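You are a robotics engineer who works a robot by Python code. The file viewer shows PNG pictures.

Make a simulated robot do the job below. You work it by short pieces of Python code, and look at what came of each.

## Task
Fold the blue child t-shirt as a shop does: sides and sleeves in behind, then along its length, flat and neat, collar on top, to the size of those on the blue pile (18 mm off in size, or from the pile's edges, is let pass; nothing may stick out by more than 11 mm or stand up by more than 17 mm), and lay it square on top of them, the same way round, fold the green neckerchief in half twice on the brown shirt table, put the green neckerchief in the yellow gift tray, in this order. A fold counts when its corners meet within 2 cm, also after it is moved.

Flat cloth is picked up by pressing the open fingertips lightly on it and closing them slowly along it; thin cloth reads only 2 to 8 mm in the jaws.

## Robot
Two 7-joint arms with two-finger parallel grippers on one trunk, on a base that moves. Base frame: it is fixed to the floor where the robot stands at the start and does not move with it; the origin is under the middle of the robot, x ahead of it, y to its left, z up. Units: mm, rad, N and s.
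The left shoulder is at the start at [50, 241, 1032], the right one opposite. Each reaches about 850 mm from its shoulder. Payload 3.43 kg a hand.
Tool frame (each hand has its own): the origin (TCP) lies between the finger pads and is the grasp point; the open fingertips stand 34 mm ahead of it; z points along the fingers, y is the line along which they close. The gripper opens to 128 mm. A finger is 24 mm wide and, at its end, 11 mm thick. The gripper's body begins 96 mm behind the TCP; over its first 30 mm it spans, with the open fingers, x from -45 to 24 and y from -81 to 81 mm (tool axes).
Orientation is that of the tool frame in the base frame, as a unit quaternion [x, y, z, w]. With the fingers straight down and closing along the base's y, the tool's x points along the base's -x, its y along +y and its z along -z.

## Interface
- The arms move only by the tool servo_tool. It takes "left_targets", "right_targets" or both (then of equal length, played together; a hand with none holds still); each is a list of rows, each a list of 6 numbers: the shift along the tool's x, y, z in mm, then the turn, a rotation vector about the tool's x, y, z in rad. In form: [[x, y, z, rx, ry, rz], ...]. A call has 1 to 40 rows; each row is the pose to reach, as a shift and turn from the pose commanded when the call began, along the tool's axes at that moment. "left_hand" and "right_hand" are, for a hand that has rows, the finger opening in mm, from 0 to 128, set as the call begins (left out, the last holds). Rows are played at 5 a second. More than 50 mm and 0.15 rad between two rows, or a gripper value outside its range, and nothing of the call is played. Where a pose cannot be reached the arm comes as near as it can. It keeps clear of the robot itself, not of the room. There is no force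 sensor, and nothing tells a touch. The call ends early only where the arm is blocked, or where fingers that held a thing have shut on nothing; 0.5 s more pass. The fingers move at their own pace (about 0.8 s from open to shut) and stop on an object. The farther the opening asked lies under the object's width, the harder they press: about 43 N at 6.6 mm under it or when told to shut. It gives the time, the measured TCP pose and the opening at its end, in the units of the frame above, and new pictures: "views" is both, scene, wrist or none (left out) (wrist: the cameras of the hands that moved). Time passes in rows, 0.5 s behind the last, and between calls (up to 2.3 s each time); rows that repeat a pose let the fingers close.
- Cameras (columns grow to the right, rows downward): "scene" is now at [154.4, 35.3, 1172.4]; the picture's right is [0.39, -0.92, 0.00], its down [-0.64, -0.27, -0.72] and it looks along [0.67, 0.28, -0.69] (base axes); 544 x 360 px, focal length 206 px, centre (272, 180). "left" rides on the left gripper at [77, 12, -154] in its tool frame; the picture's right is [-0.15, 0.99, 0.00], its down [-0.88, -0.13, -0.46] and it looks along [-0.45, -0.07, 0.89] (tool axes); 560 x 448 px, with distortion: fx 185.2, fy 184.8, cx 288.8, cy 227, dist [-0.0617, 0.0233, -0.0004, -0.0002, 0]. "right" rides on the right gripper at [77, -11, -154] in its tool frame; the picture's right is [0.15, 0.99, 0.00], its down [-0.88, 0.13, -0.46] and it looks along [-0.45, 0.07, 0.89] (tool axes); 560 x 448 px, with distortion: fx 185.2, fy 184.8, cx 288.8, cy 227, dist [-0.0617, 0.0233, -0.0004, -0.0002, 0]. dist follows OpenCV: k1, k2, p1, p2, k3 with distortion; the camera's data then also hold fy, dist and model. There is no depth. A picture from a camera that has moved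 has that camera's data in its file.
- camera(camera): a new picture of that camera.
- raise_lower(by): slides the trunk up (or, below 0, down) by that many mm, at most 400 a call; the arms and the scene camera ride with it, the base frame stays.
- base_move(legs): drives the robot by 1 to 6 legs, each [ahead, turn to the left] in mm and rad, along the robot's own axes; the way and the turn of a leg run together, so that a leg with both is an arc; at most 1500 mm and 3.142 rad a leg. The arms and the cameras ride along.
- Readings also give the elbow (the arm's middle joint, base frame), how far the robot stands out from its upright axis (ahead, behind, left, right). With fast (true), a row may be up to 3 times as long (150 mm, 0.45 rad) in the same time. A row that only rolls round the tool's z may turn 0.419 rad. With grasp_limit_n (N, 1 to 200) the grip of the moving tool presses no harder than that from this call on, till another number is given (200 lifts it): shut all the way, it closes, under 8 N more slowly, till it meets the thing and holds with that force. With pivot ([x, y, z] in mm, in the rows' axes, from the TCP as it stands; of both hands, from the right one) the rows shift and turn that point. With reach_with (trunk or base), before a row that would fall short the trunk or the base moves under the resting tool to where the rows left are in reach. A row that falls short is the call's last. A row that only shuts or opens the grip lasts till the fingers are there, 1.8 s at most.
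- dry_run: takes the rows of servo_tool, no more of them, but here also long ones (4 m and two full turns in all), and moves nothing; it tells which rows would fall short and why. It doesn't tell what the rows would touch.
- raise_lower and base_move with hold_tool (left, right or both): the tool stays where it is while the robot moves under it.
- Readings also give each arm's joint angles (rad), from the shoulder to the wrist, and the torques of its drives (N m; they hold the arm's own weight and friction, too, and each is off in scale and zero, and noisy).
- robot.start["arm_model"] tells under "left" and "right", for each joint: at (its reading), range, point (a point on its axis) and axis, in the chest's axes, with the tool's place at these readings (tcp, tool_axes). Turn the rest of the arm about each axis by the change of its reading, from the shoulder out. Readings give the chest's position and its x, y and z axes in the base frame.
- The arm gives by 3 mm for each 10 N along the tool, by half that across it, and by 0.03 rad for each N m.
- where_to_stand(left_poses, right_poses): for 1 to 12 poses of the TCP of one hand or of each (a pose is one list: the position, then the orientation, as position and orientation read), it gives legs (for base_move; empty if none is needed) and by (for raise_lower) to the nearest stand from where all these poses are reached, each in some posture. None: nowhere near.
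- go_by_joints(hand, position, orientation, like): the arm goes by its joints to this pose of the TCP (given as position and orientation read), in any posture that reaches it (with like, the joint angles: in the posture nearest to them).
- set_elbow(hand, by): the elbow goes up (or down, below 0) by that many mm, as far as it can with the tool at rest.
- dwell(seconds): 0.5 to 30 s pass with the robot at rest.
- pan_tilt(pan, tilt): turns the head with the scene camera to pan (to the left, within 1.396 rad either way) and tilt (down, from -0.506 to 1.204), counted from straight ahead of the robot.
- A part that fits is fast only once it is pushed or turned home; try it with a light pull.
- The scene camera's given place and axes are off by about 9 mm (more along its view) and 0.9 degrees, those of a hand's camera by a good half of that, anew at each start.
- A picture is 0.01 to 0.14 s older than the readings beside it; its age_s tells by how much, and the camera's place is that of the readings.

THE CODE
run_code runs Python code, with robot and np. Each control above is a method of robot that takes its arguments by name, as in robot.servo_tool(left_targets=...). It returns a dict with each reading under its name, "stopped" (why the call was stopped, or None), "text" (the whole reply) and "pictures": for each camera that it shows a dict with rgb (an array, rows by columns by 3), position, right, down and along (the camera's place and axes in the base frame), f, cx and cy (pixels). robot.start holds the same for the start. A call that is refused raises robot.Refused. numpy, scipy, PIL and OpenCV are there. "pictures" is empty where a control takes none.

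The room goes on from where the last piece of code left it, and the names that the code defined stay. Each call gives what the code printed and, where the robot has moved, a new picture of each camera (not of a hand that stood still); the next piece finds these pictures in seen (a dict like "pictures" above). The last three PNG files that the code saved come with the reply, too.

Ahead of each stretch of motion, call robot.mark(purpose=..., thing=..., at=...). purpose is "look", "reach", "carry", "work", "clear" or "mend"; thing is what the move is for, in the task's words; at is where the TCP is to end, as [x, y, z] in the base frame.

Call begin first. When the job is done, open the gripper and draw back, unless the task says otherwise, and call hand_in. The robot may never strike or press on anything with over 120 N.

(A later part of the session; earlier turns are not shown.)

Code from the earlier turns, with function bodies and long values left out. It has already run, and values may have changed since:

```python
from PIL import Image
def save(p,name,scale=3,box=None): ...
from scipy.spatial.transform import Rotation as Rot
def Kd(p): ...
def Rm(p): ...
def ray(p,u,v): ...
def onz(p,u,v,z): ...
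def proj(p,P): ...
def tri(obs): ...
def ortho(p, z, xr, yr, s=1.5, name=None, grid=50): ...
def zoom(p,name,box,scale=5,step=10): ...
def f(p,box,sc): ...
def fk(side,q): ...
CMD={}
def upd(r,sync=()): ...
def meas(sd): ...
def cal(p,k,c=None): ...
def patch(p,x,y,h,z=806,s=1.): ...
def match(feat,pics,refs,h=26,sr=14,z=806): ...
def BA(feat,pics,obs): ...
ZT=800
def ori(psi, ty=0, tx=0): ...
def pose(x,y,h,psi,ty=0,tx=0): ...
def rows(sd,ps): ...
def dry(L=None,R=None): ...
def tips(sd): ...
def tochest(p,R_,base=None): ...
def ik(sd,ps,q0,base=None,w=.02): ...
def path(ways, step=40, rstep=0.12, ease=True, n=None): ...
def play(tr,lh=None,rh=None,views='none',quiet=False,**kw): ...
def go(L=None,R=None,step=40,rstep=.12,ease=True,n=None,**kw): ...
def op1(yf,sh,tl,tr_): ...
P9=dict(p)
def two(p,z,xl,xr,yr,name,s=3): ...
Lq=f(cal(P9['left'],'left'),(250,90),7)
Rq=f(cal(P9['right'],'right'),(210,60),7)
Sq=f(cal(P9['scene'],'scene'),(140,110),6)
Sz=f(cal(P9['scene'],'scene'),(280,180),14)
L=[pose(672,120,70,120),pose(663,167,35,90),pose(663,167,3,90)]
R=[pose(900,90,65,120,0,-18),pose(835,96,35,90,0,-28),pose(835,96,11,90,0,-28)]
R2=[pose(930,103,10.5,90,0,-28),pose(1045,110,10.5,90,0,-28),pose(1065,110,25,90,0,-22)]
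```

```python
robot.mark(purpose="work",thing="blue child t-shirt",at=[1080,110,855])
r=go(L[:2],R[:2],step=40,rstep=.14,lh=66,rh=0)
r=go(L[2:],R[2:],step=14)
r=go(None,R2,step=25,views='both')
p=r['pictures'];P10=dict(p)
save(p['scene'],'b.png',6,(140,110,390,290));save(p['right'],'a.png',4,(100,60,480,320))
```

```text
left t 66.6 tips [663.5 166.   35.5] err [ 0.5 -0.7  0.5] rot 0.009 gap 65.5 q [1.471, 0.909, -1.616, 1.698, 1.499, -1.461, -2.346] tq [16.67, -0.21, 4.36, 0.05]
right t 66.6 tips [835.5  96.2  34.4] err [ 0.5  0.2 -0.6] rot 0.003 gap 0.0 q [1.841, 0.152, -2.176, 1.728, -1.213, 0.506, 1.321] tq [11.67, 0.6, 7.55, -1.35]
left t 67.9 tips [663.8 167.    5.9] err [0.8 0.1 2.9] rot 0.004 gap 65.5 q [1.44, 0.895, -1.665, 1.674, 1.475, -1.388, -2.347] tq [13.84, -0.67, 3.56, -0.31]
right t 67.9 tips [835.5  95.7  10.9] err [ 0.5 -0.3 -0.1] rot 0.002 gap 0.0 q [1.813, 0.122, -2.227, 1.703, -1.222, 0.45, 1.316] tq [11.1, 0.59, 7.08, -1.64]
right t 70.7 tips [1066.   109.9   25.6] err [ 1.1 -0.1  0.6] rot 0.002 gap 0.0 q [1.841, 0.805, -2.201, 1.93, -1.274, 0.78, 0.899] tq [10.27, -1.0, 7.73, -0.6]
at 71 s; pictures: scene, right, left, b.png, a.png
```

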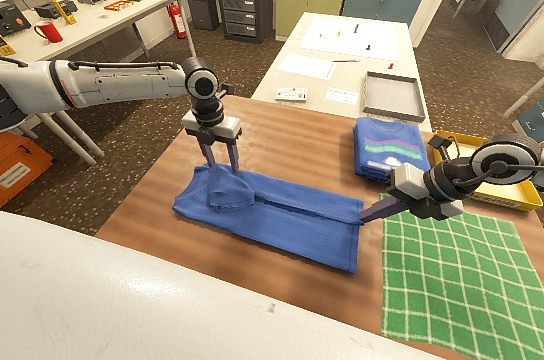

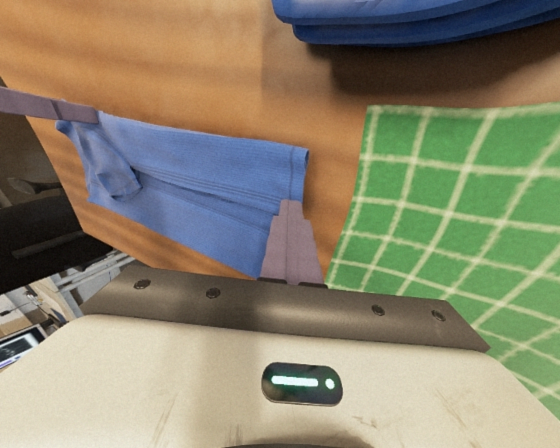

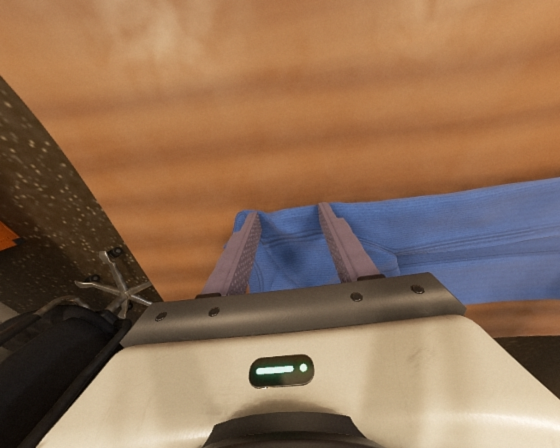

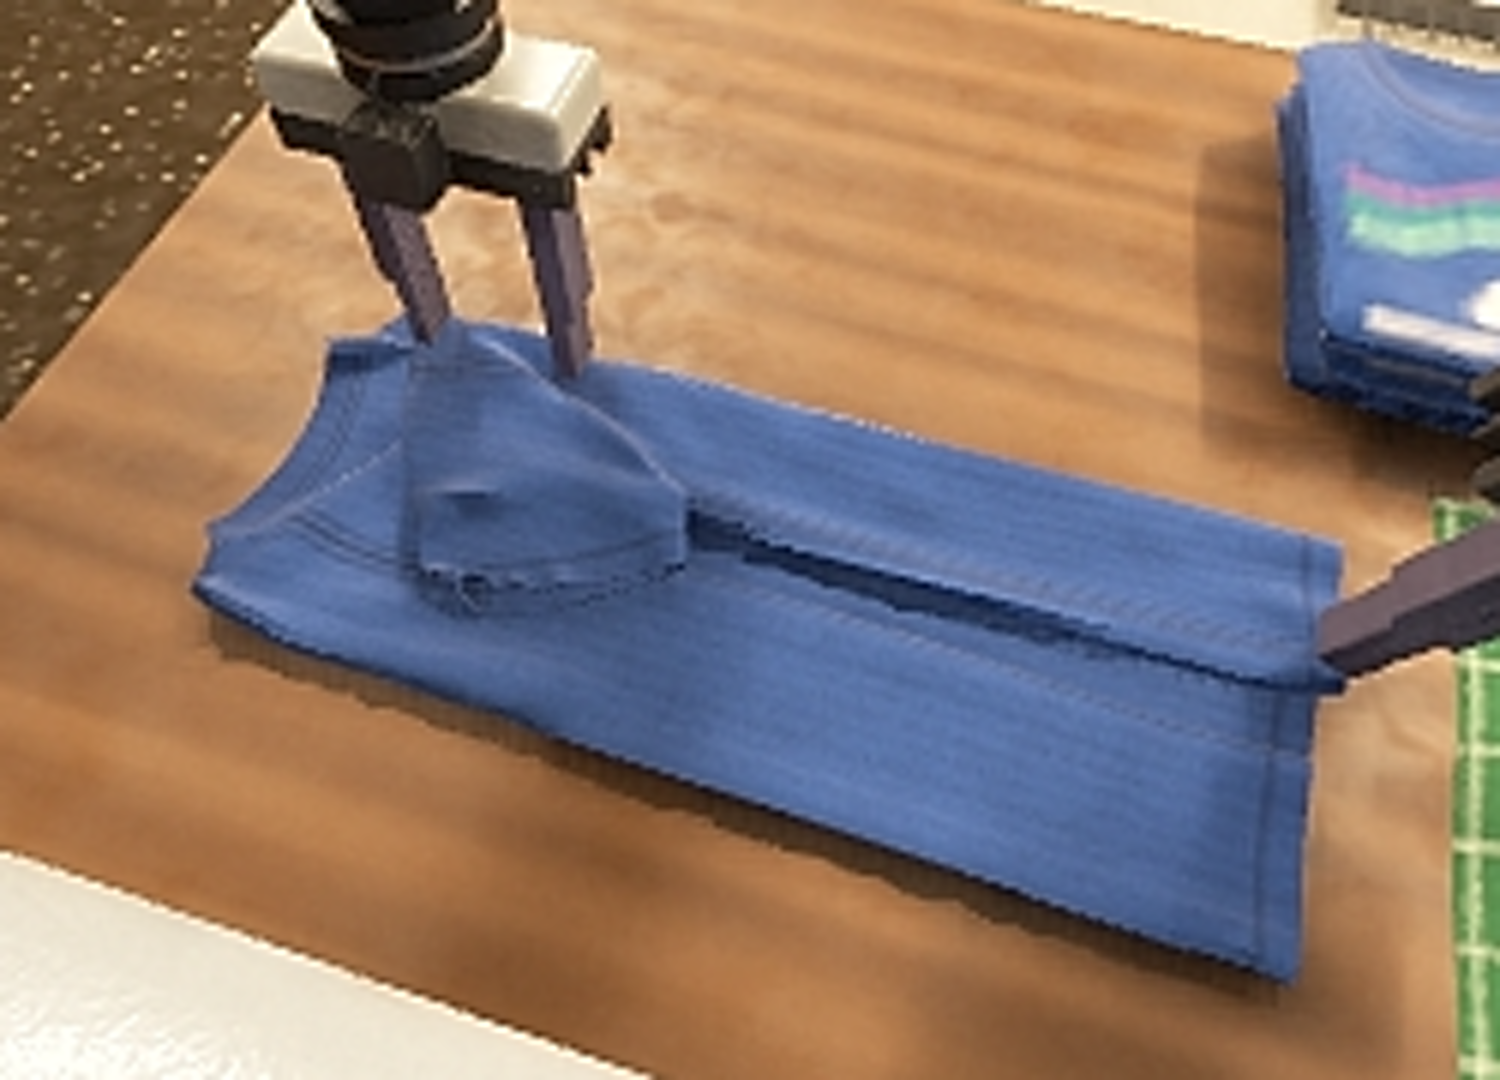

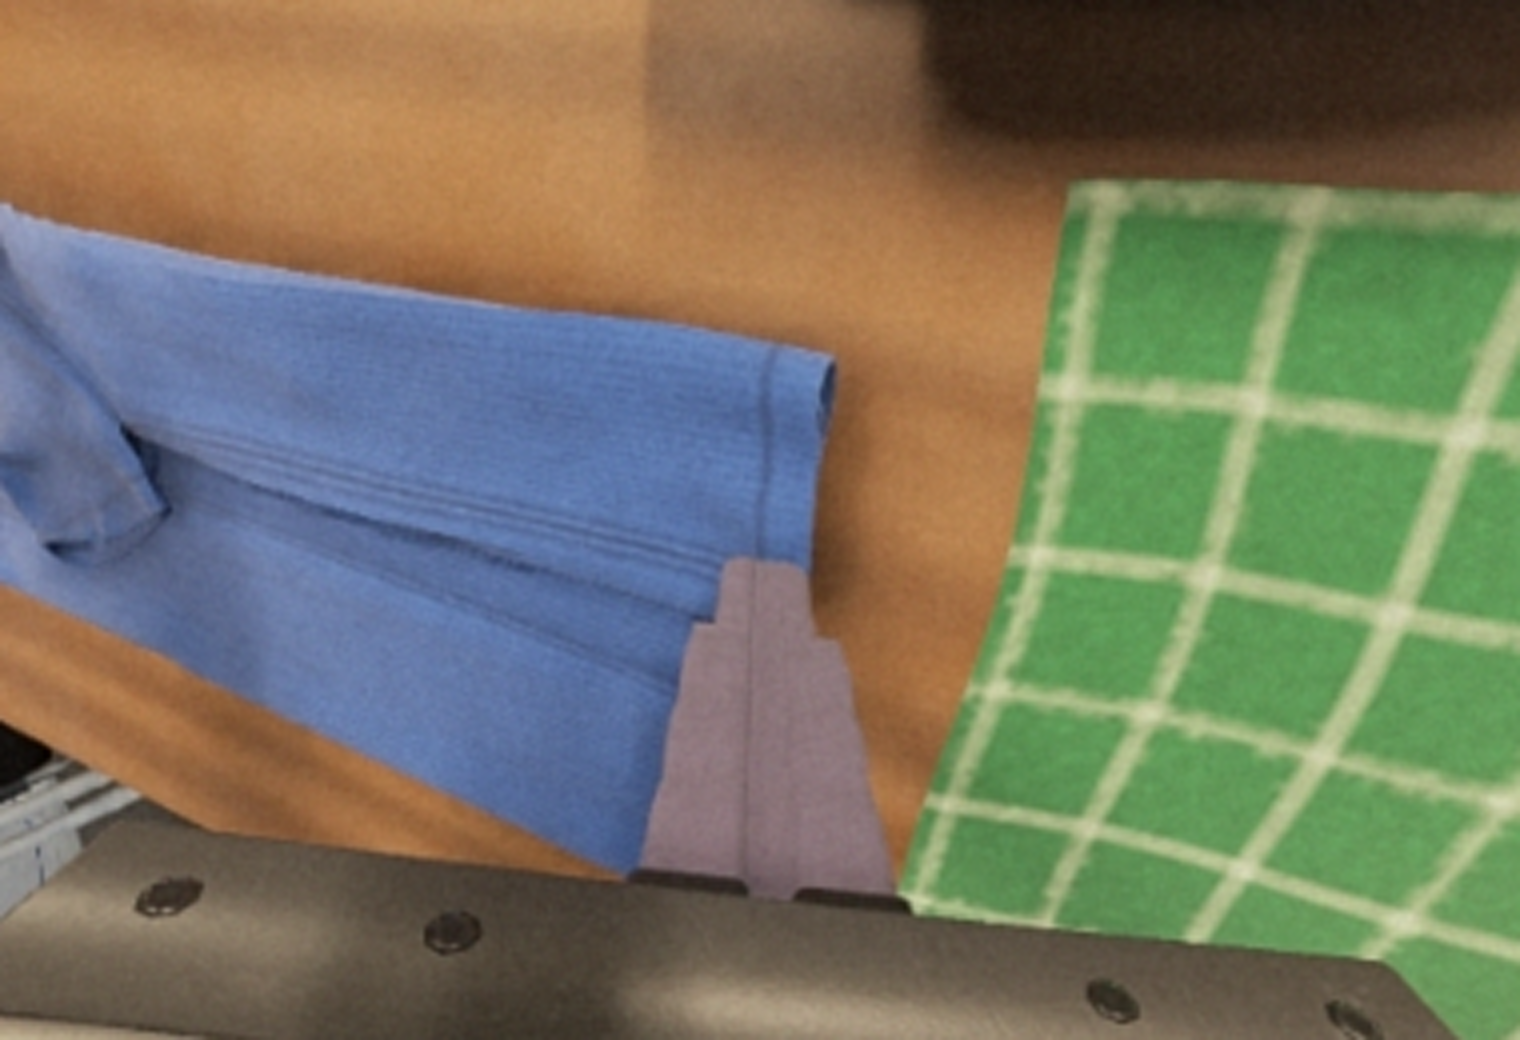

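```python
def ori2(psi,lean=0,splay=0):
    # lean: fingers swing about tool x (closing plane), + = toward (psi-90); splay: fingers swing toward tool +x
    R0=ori(psi)
    return R0@Rot.from_rotvec([-np.radians(lean),0,0]).as_matrix()@Rot.from_rotvec([0,np.radians(splay),0]).as_matrix()
print(ori2(180,30,0)[:,2],ori2(180,0,10)[:,2])
def pair(x,y,h,psi,lean,half=80,sp=6):
    a=np.radians(psi);d=np.array([np.cos(a),np.sin(a),0]);c=np.array([x,y,ZT+h])
    RL=ori2(psi,lean,-sp);RR=ori2(psi,lean,sp)
    return (c+half*d-34*RL[:,2],RL),(c-half*d-34*RR[:,2],RR)
def pairs(ws,**k):
    o=[pair(*w,**k) for w in ws];return [a for a,b in o],[b for a,b in o]
for yend,le in((20,20),(35,28),(0,12)):
  ws=[(1040,70,40,90,0),(1040,70,2,90,0),(940,90,220,90,0),(890,170,400,115,10),(900,330,490,160,45),(900,yend+450,480,180,68),(900,yend+230,230,180,48),(900,yend,10,180,le)]
  L,R=pairs(ws)
  L=[pose(663,167,50,90)]+L;R=[pose(1060,30,50,90,0,-10)]+R
  dry(L,R)
```

```text
[ 0.     0.5   -0.866] [-0.1736  0.     -0.9848]
every row is in reach
left hand would fall short: row 9 (row 9: joint 4 at its end (1 is at the shoulder); short by 12.0 mm and 0.017 rad; the last pose is in reach with the trunk moved by 50.0 mm; with reach_with the robot looks for a place from which the rows are in reach)
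every row is in reach
at 71 s; pictures: scene
```

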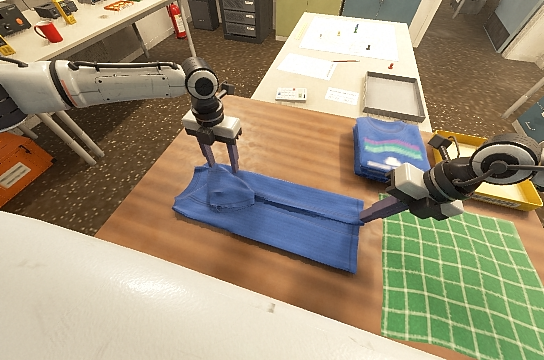

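```python
robot.mark(purpose="reach",thing="blue child t-shirt",at=[1042,150,834])
a,b=pair(1042,70,36,90,0)
r=go([pose(663,167,32,90)],[pose(1066,95,42,90,0,-18)],step=25,ease=False,quiet=True)
r=go([pose(760,165,62,90,-3),a],[pose(1058,50,50,90,2,-10),b],step=45,lh=38,rh=38,views='both')
p=r['pictures'];P11=dict(p)
a_=ortho(cal(p['left'],'left'),805,(900,1120),(-60,220),3.5,grid=25);b_=ortho(cal(p['right'],'right'),805,(900,1120),(-60,220),3.5,grid=25)
Image.fromarray(np.vstack([b_,a_])).save('a.png')
save(p['scene'],'b.png',5,(140,60,460,300))
```

```text
left t 74.2 tips [1042.5  148.8   36.4] err [ 0.5 -1.2  0.4] rot 0.002 gap 37.8 q [1.457, -0.197, -1.599, 0.949, 1.581, -1.546, -1.99] tq [19.5, -1.29, 3.7, 0.23]
right t 74.2 tips [1042.8   -9.9   36.5] err [0.7 0.1 0.5] rot 0.004 gap 37.8 q [1.979, 0.422, -2.185, 2.372, -1.728, 1.042, 1.904] tq [8.58, 0.61, 5.4, -0.47]
at 74 s; pictures: scene, right, left, a.png, b.png
```

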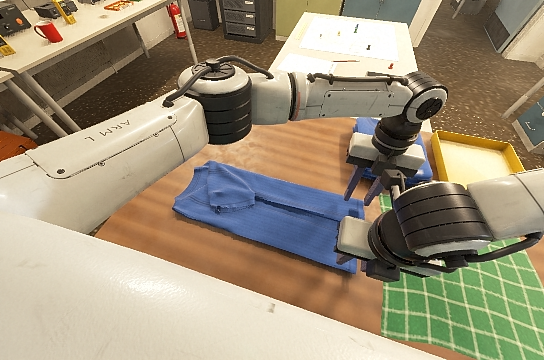

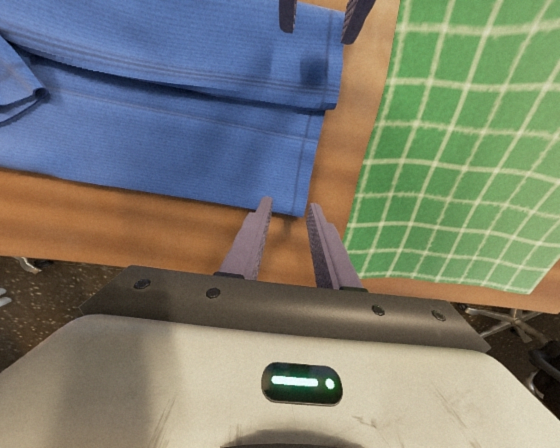

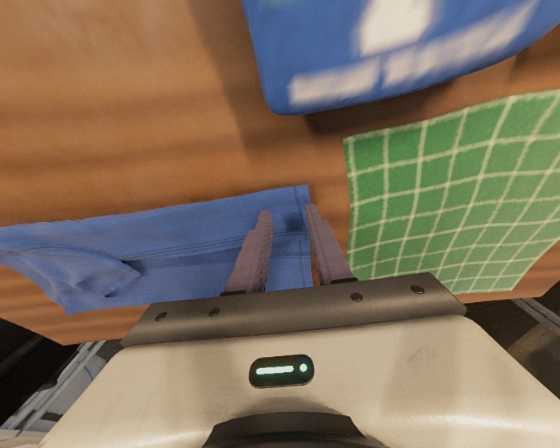

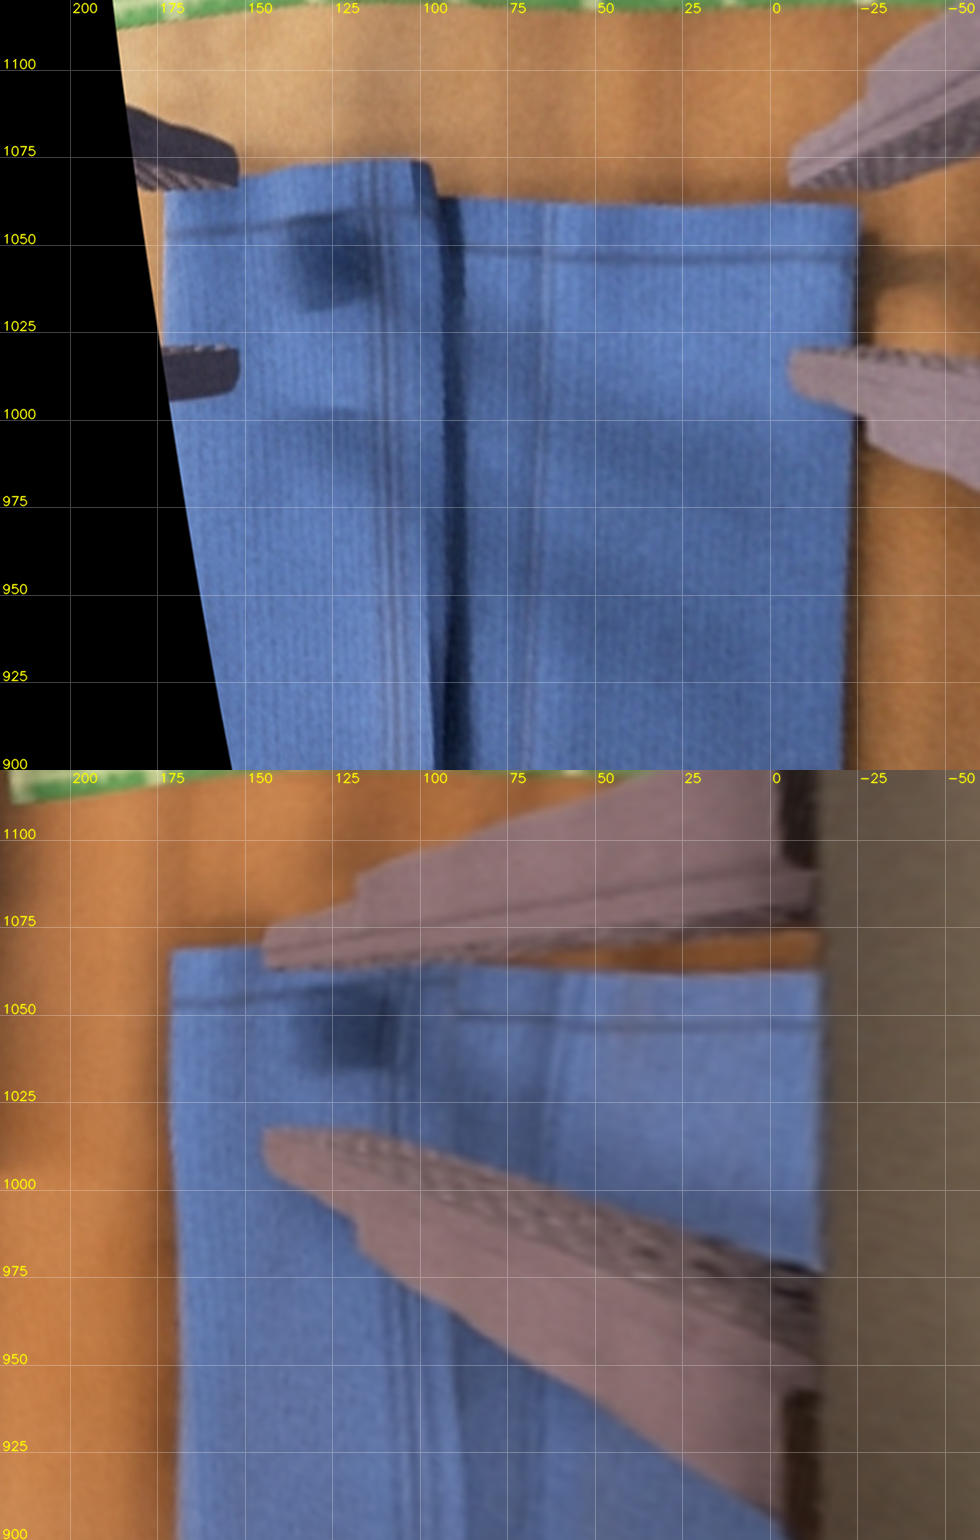

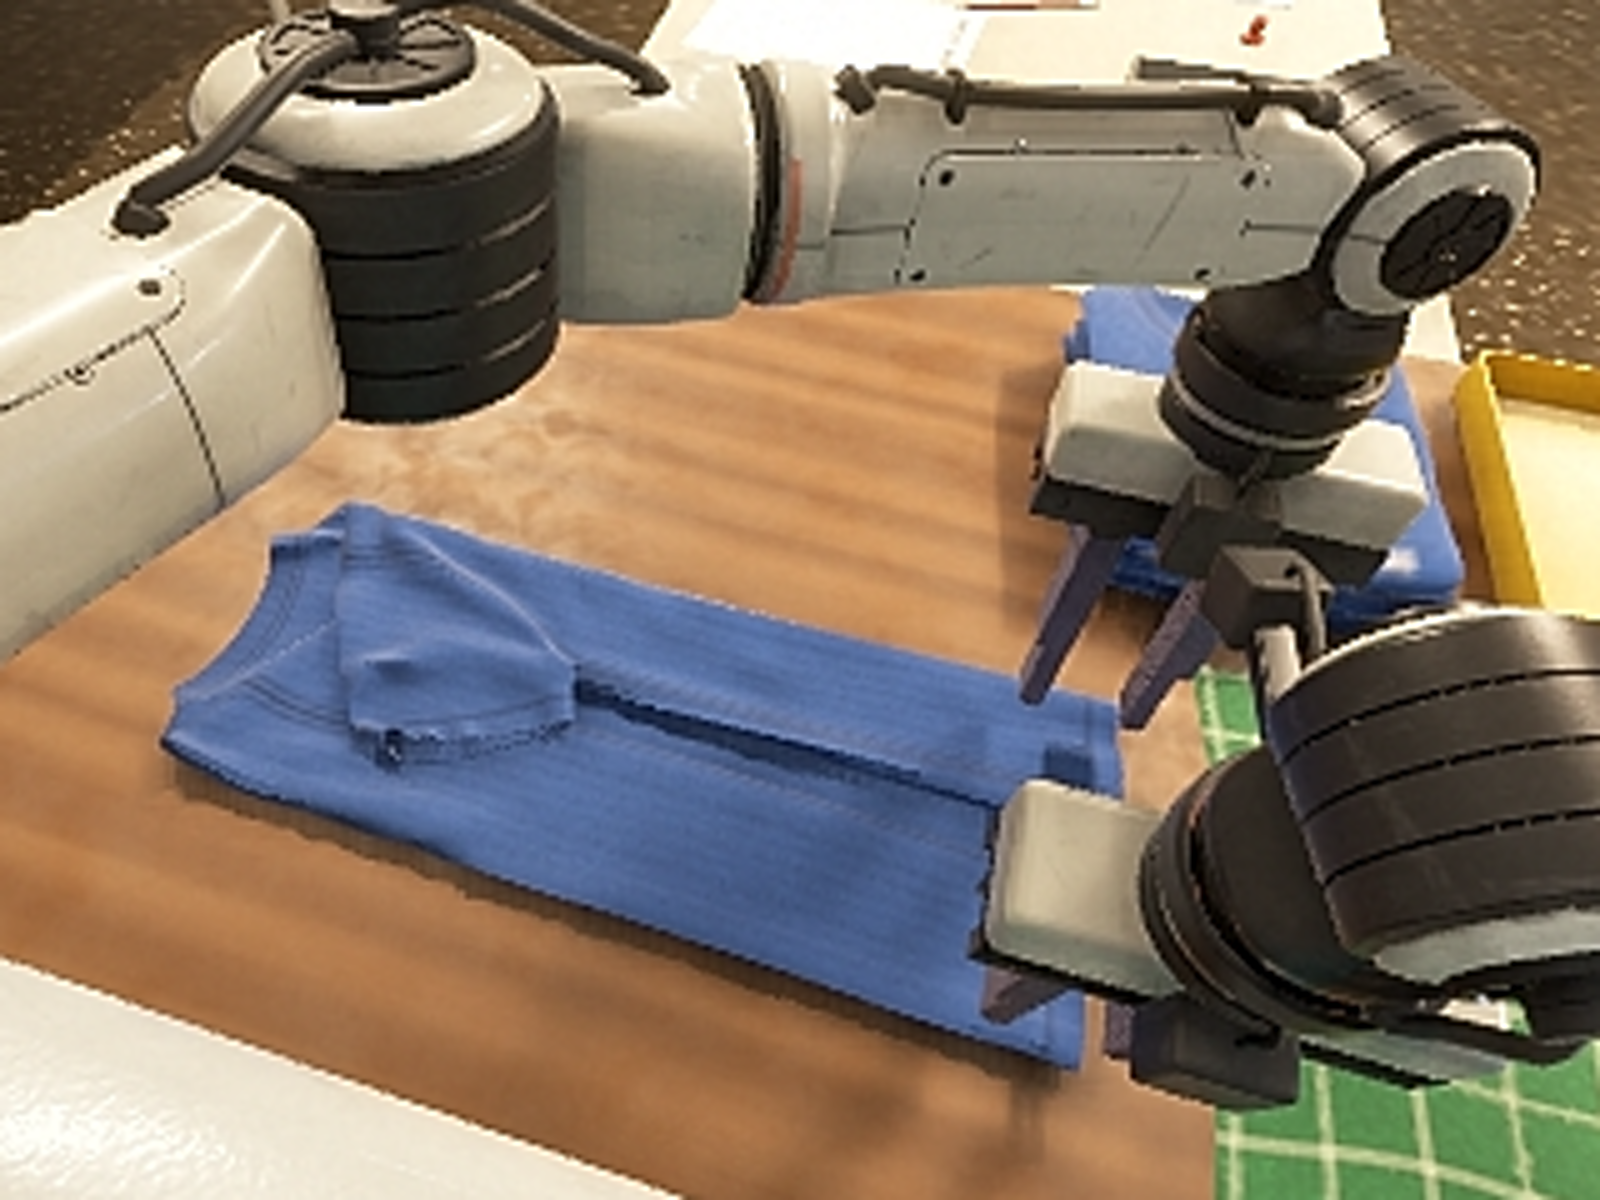

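```python
a,b=pair(1039.5,73,2.5,88.3,0,half=77)
robot.mark(purpose="reach",thing="blue child t-shirt",at=[1042,150,836])
r=go([a],[b],step=16)
robot.mark(purpose="work",thing="blue child t-shirt",at=[1042,150,836])
r=play({'left':[CMD['left']],'right':[CMD['right']]},lh=0,rh=0,grasp_limit_n=7.5,views='wrist')
save(r['pictures']['left'],'a.png',6,(200,150,380,280));save(r['pictures']['right'],'b.png',4,(150,0,420,260))
```

```text
left t 75.5 tips [1042.1  148.2    4.9] err [ 0.3 -1.7  2.4] rot 0.002 gap 37.8 q [1.41, -0.211, -1.646, 0.915, 1.566, -1.491, -2.044] tq [17.59, -1.39, 2.64, 0.12]
right t 75.5 tips [1038.    -3.9    4.1] err [0.6 0.  1.6] rot 0.006 gap 37.8 q [1.881, 0.379, -2.227, 2.306, -1.829, 1.025, 1.962] tq [7.97, -0.12, 4.58, 0.33]
left t 78.4 tips [1042.6  148.5    5.5] err [ 0.7 -1.4  3. ] rot 0.005 gap 12.1 q [1.408, -0.209, -1.642, 0.918, 1.564, -1.491, -2.042] tq [16.97, -1.58, 2.77, -0.08]
right t 78.4 tips [1037.2   -4.1    4.4] err [-0.1 -0.2  1.9] rot 0.003 gap 8.2 q [1.88, 0.38, -2.224, 2.309, -1.834, 1.026, 1.967] tq [7.83, -0.29, 4.04, 0.26]
at 78 s; pictures: scene, right, left, a.png, b.png
```

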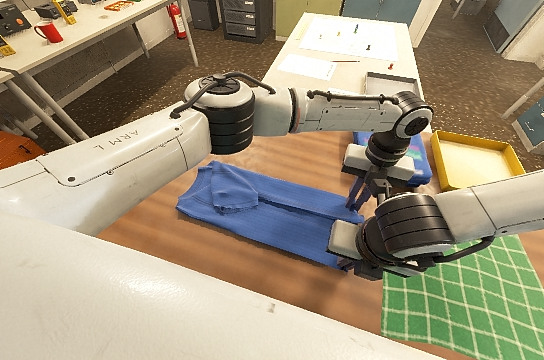

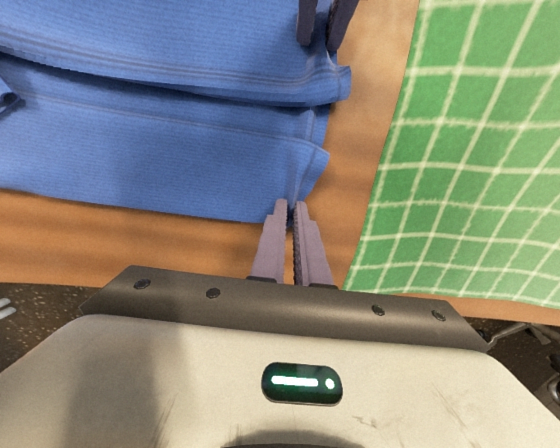

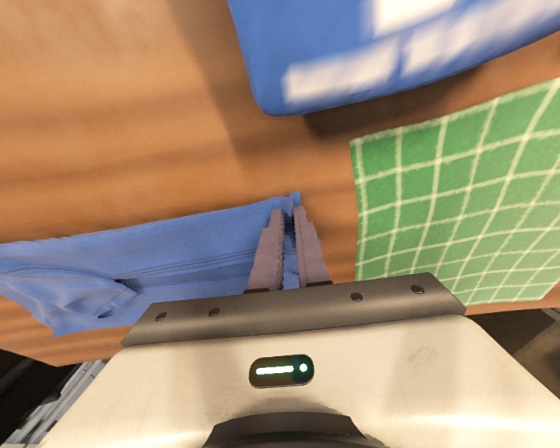

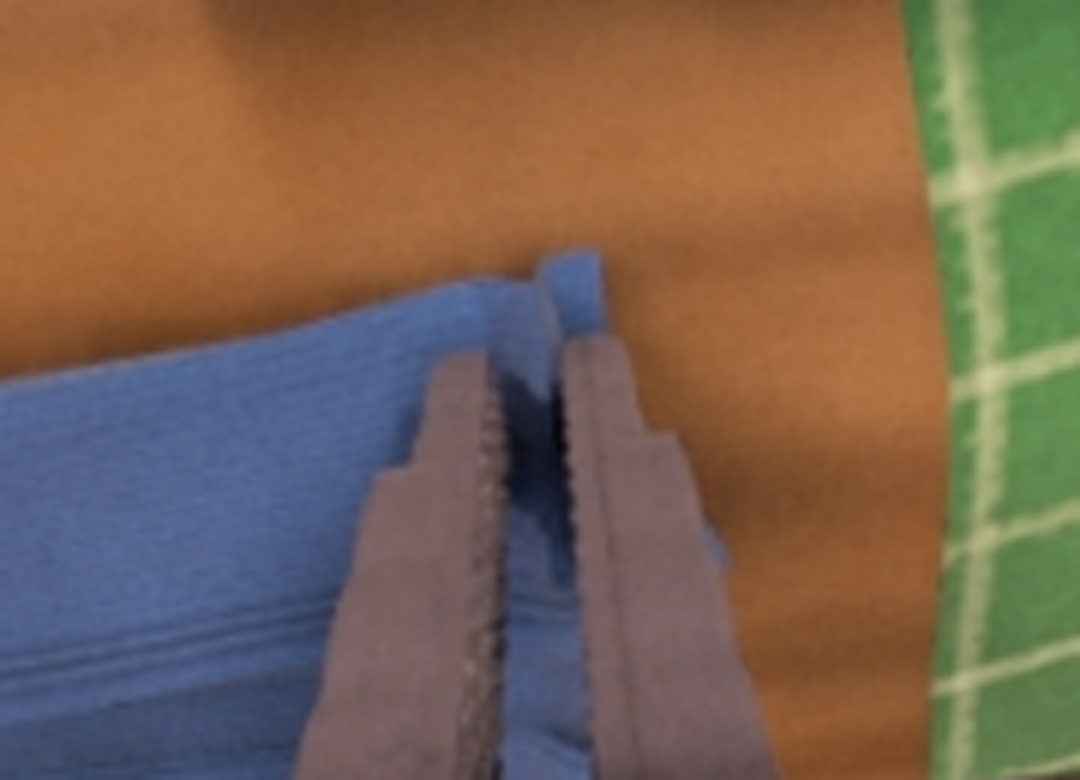

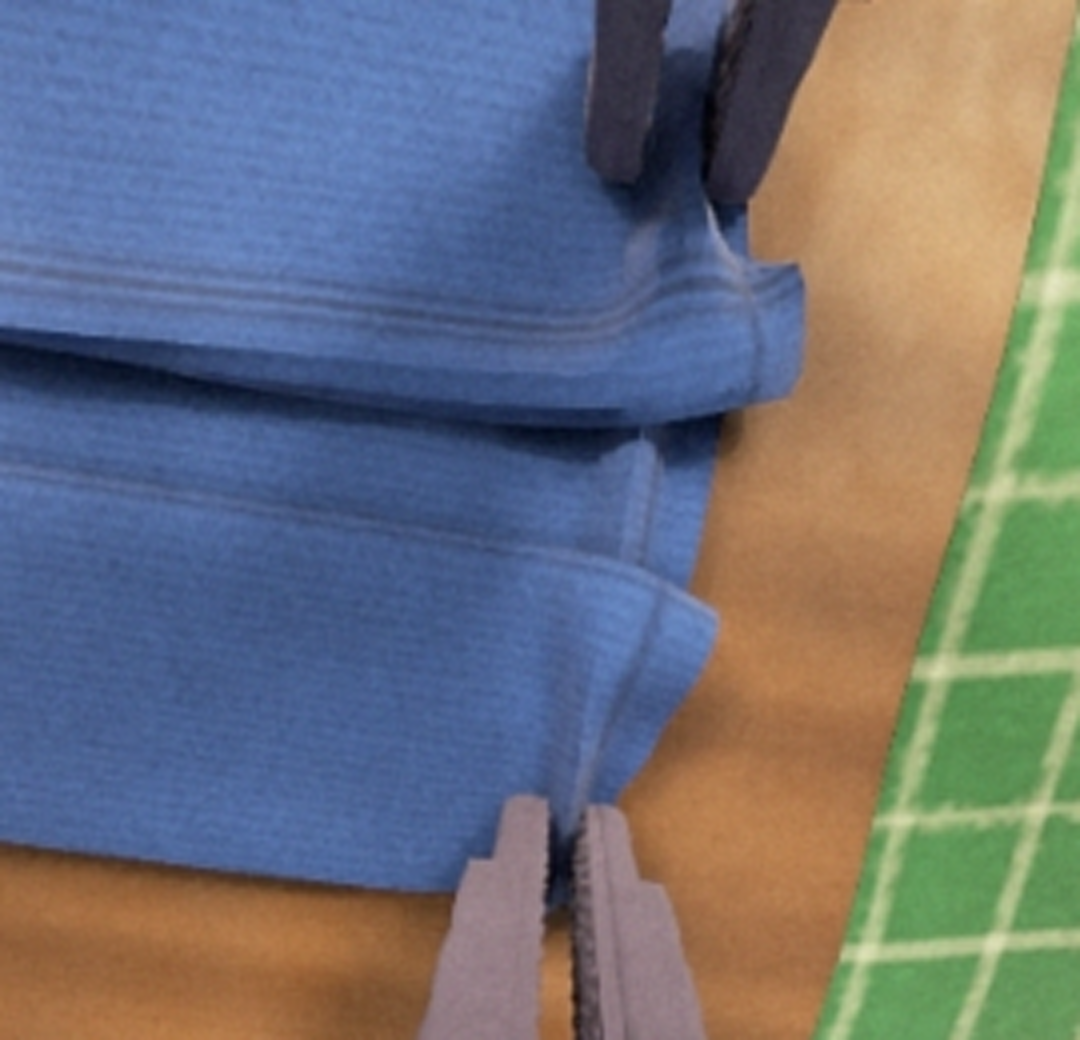

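```python
robot.mark(purpose="work",thing="blue child t-shirt",at=[870,215,1215])
L,R=pairs([(1038,73,16,88.3,0),(1010,76,100,88.3,0),(950,90,230,93,0),(900,140,385,112,8)],half=77)
tr=path({'left':L,'right':R},step=28)
for sd in tr: tr[sd]=[CMD[sd]]+tr[sd]
r=play(tr,grasp_limit_n=30,views='both')
p=r['pictures'];save(p['scene'],'a.png',3);save(p['left'],'b.png',4,(120,100,450,320));save(p['right'],'c.png',4,(120,0,450,280))
```

```text
left t 82.6 tips [871.5 211.  385.7] err [ 0.4 -0.1  0.7] rot 0.008 gap 5.9 q [2.063, 0.155, -1.447, 0.78, 1.969, -1.972, -1.981] tq [20.48, 0.29, 2.81, -0.9]
right t 82.6 tips [928.9  68.1 385.1] err [ 0.2 -0.3  0.1] rot 0.006 gap 5.9 q [2.349, 0.098, -1.56, 1.4, -0.974, 1.822, 0.956] tq [8.62, 3.31, 5.5, -3.61]
at 83 s; pictures: scene, right, left, a.png, b.png, c.png
```

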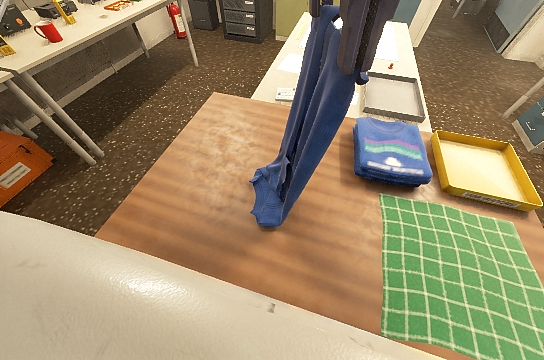

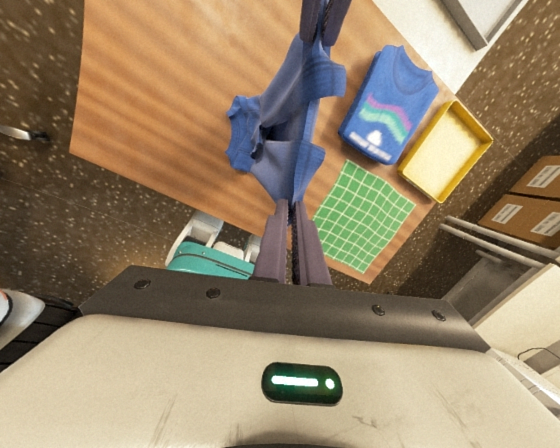

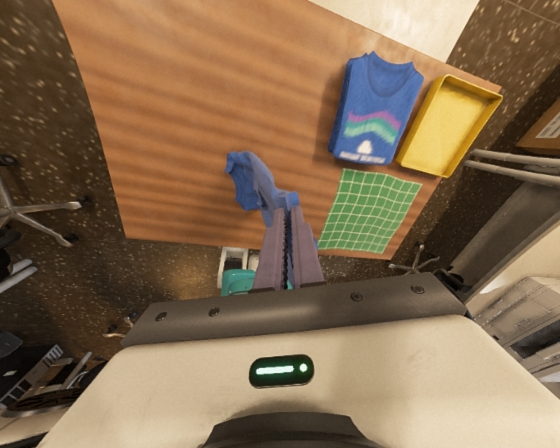

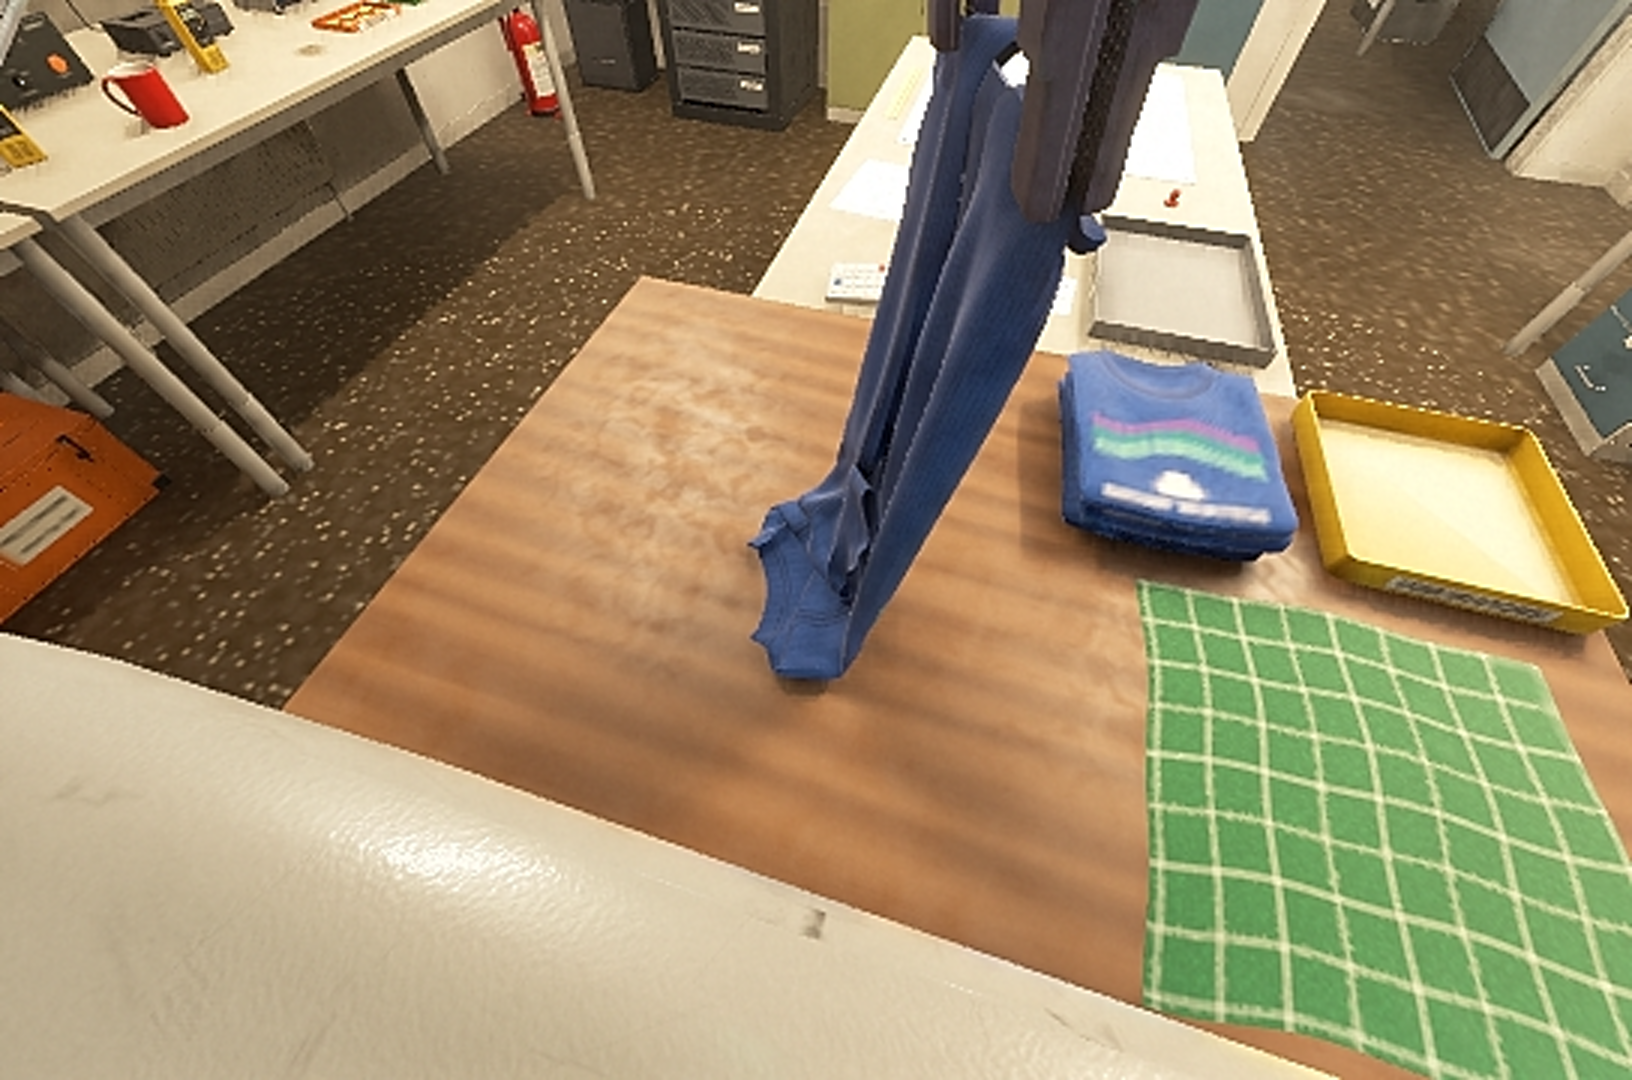

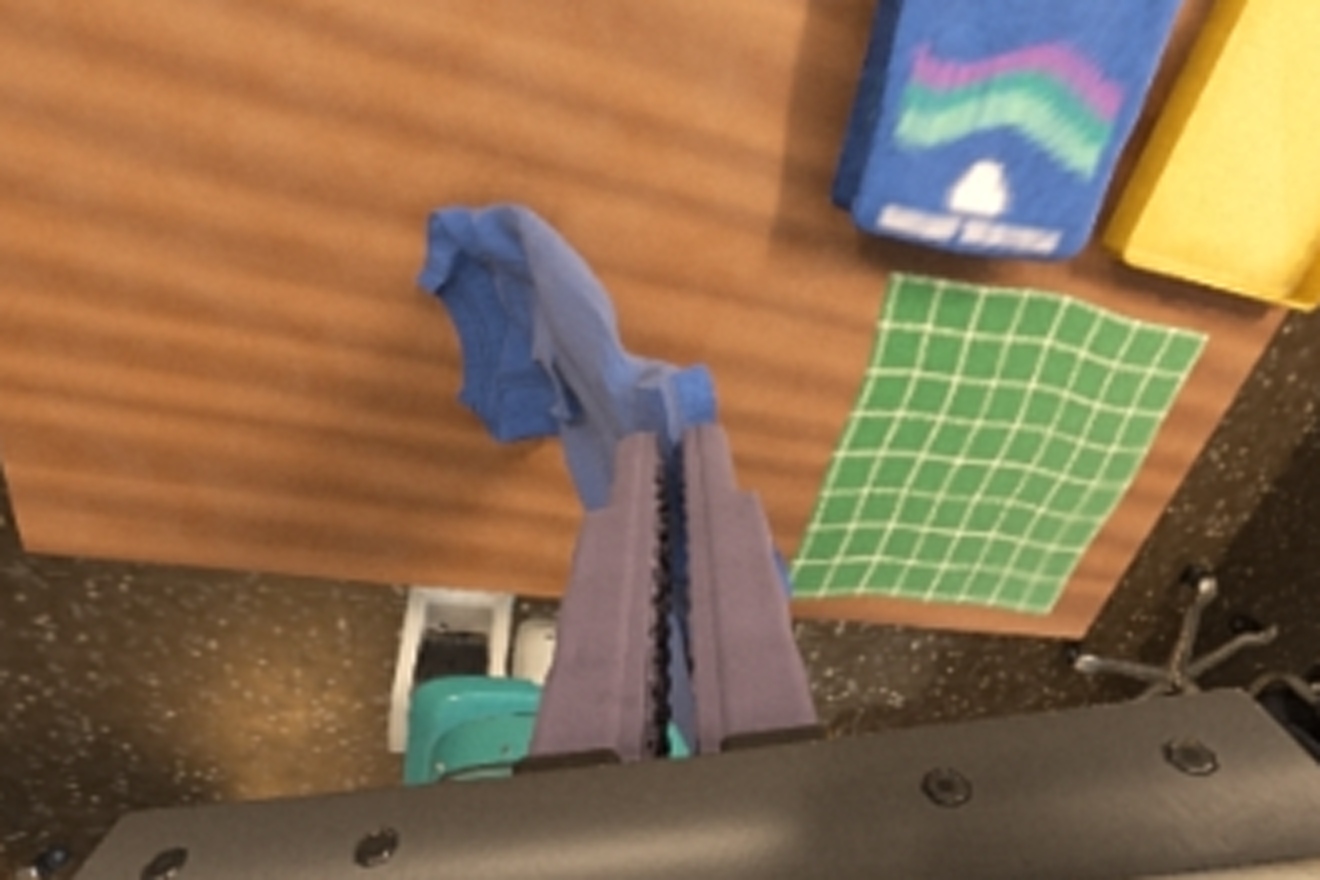

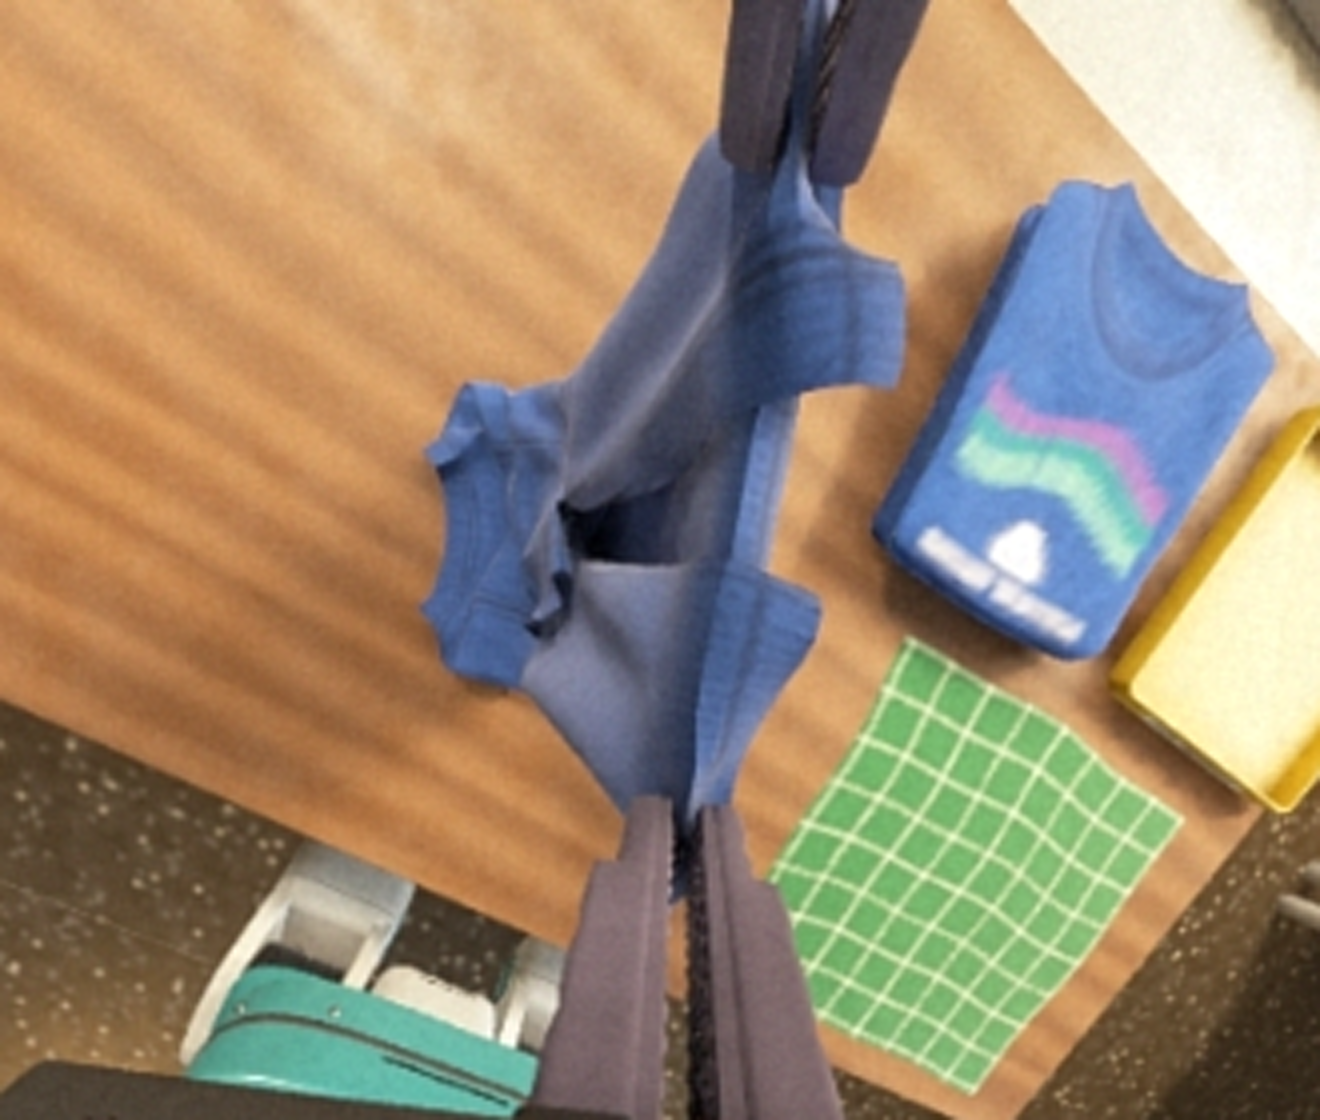

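```python
P12=dict(p)
robot.mark(purpose="work",thing="blue child t-shirt",at=[825,440,1295])
L,R=pairs([(900,230,470,135,28),(900,340,488,163,50),(900,465,482,180,68)],half=77)
dry(L,R)
r=go(L,R,step=26,rstep=.09,views='both')
p=r['pictures'];save(p['scene'],'a.png',5,(180,0,440,200));save(p['left'],'b.png',3,(0,60,450,400));save(p['right'],'c.png',3,(0,0,450,330))
```

```text
every row is in reach
left t 88.2 tips [824.5 465.5 481.6] err [ 1.5  0.6 -0.3] rot 0.006 gap 5.5 q [2.07, 0.372, -1.689, 1.143, 1.15, -0.922, -0.656] tq [21.2, -0.4, 4.04, -1.93]
right t 88.2 tips [977.5 464.8 481. ] err [ 0.4 -0.2 -1.1] rot 0.004 gap 5.5 q [2.187, 0.147, -1.944, 1.021, -1.834, 0.829, -0.52] tq [14.48, 1.74, 5.64, -3.96]
at 89 s; pictures: scene, right, left, a.png, b.png, c.png
```

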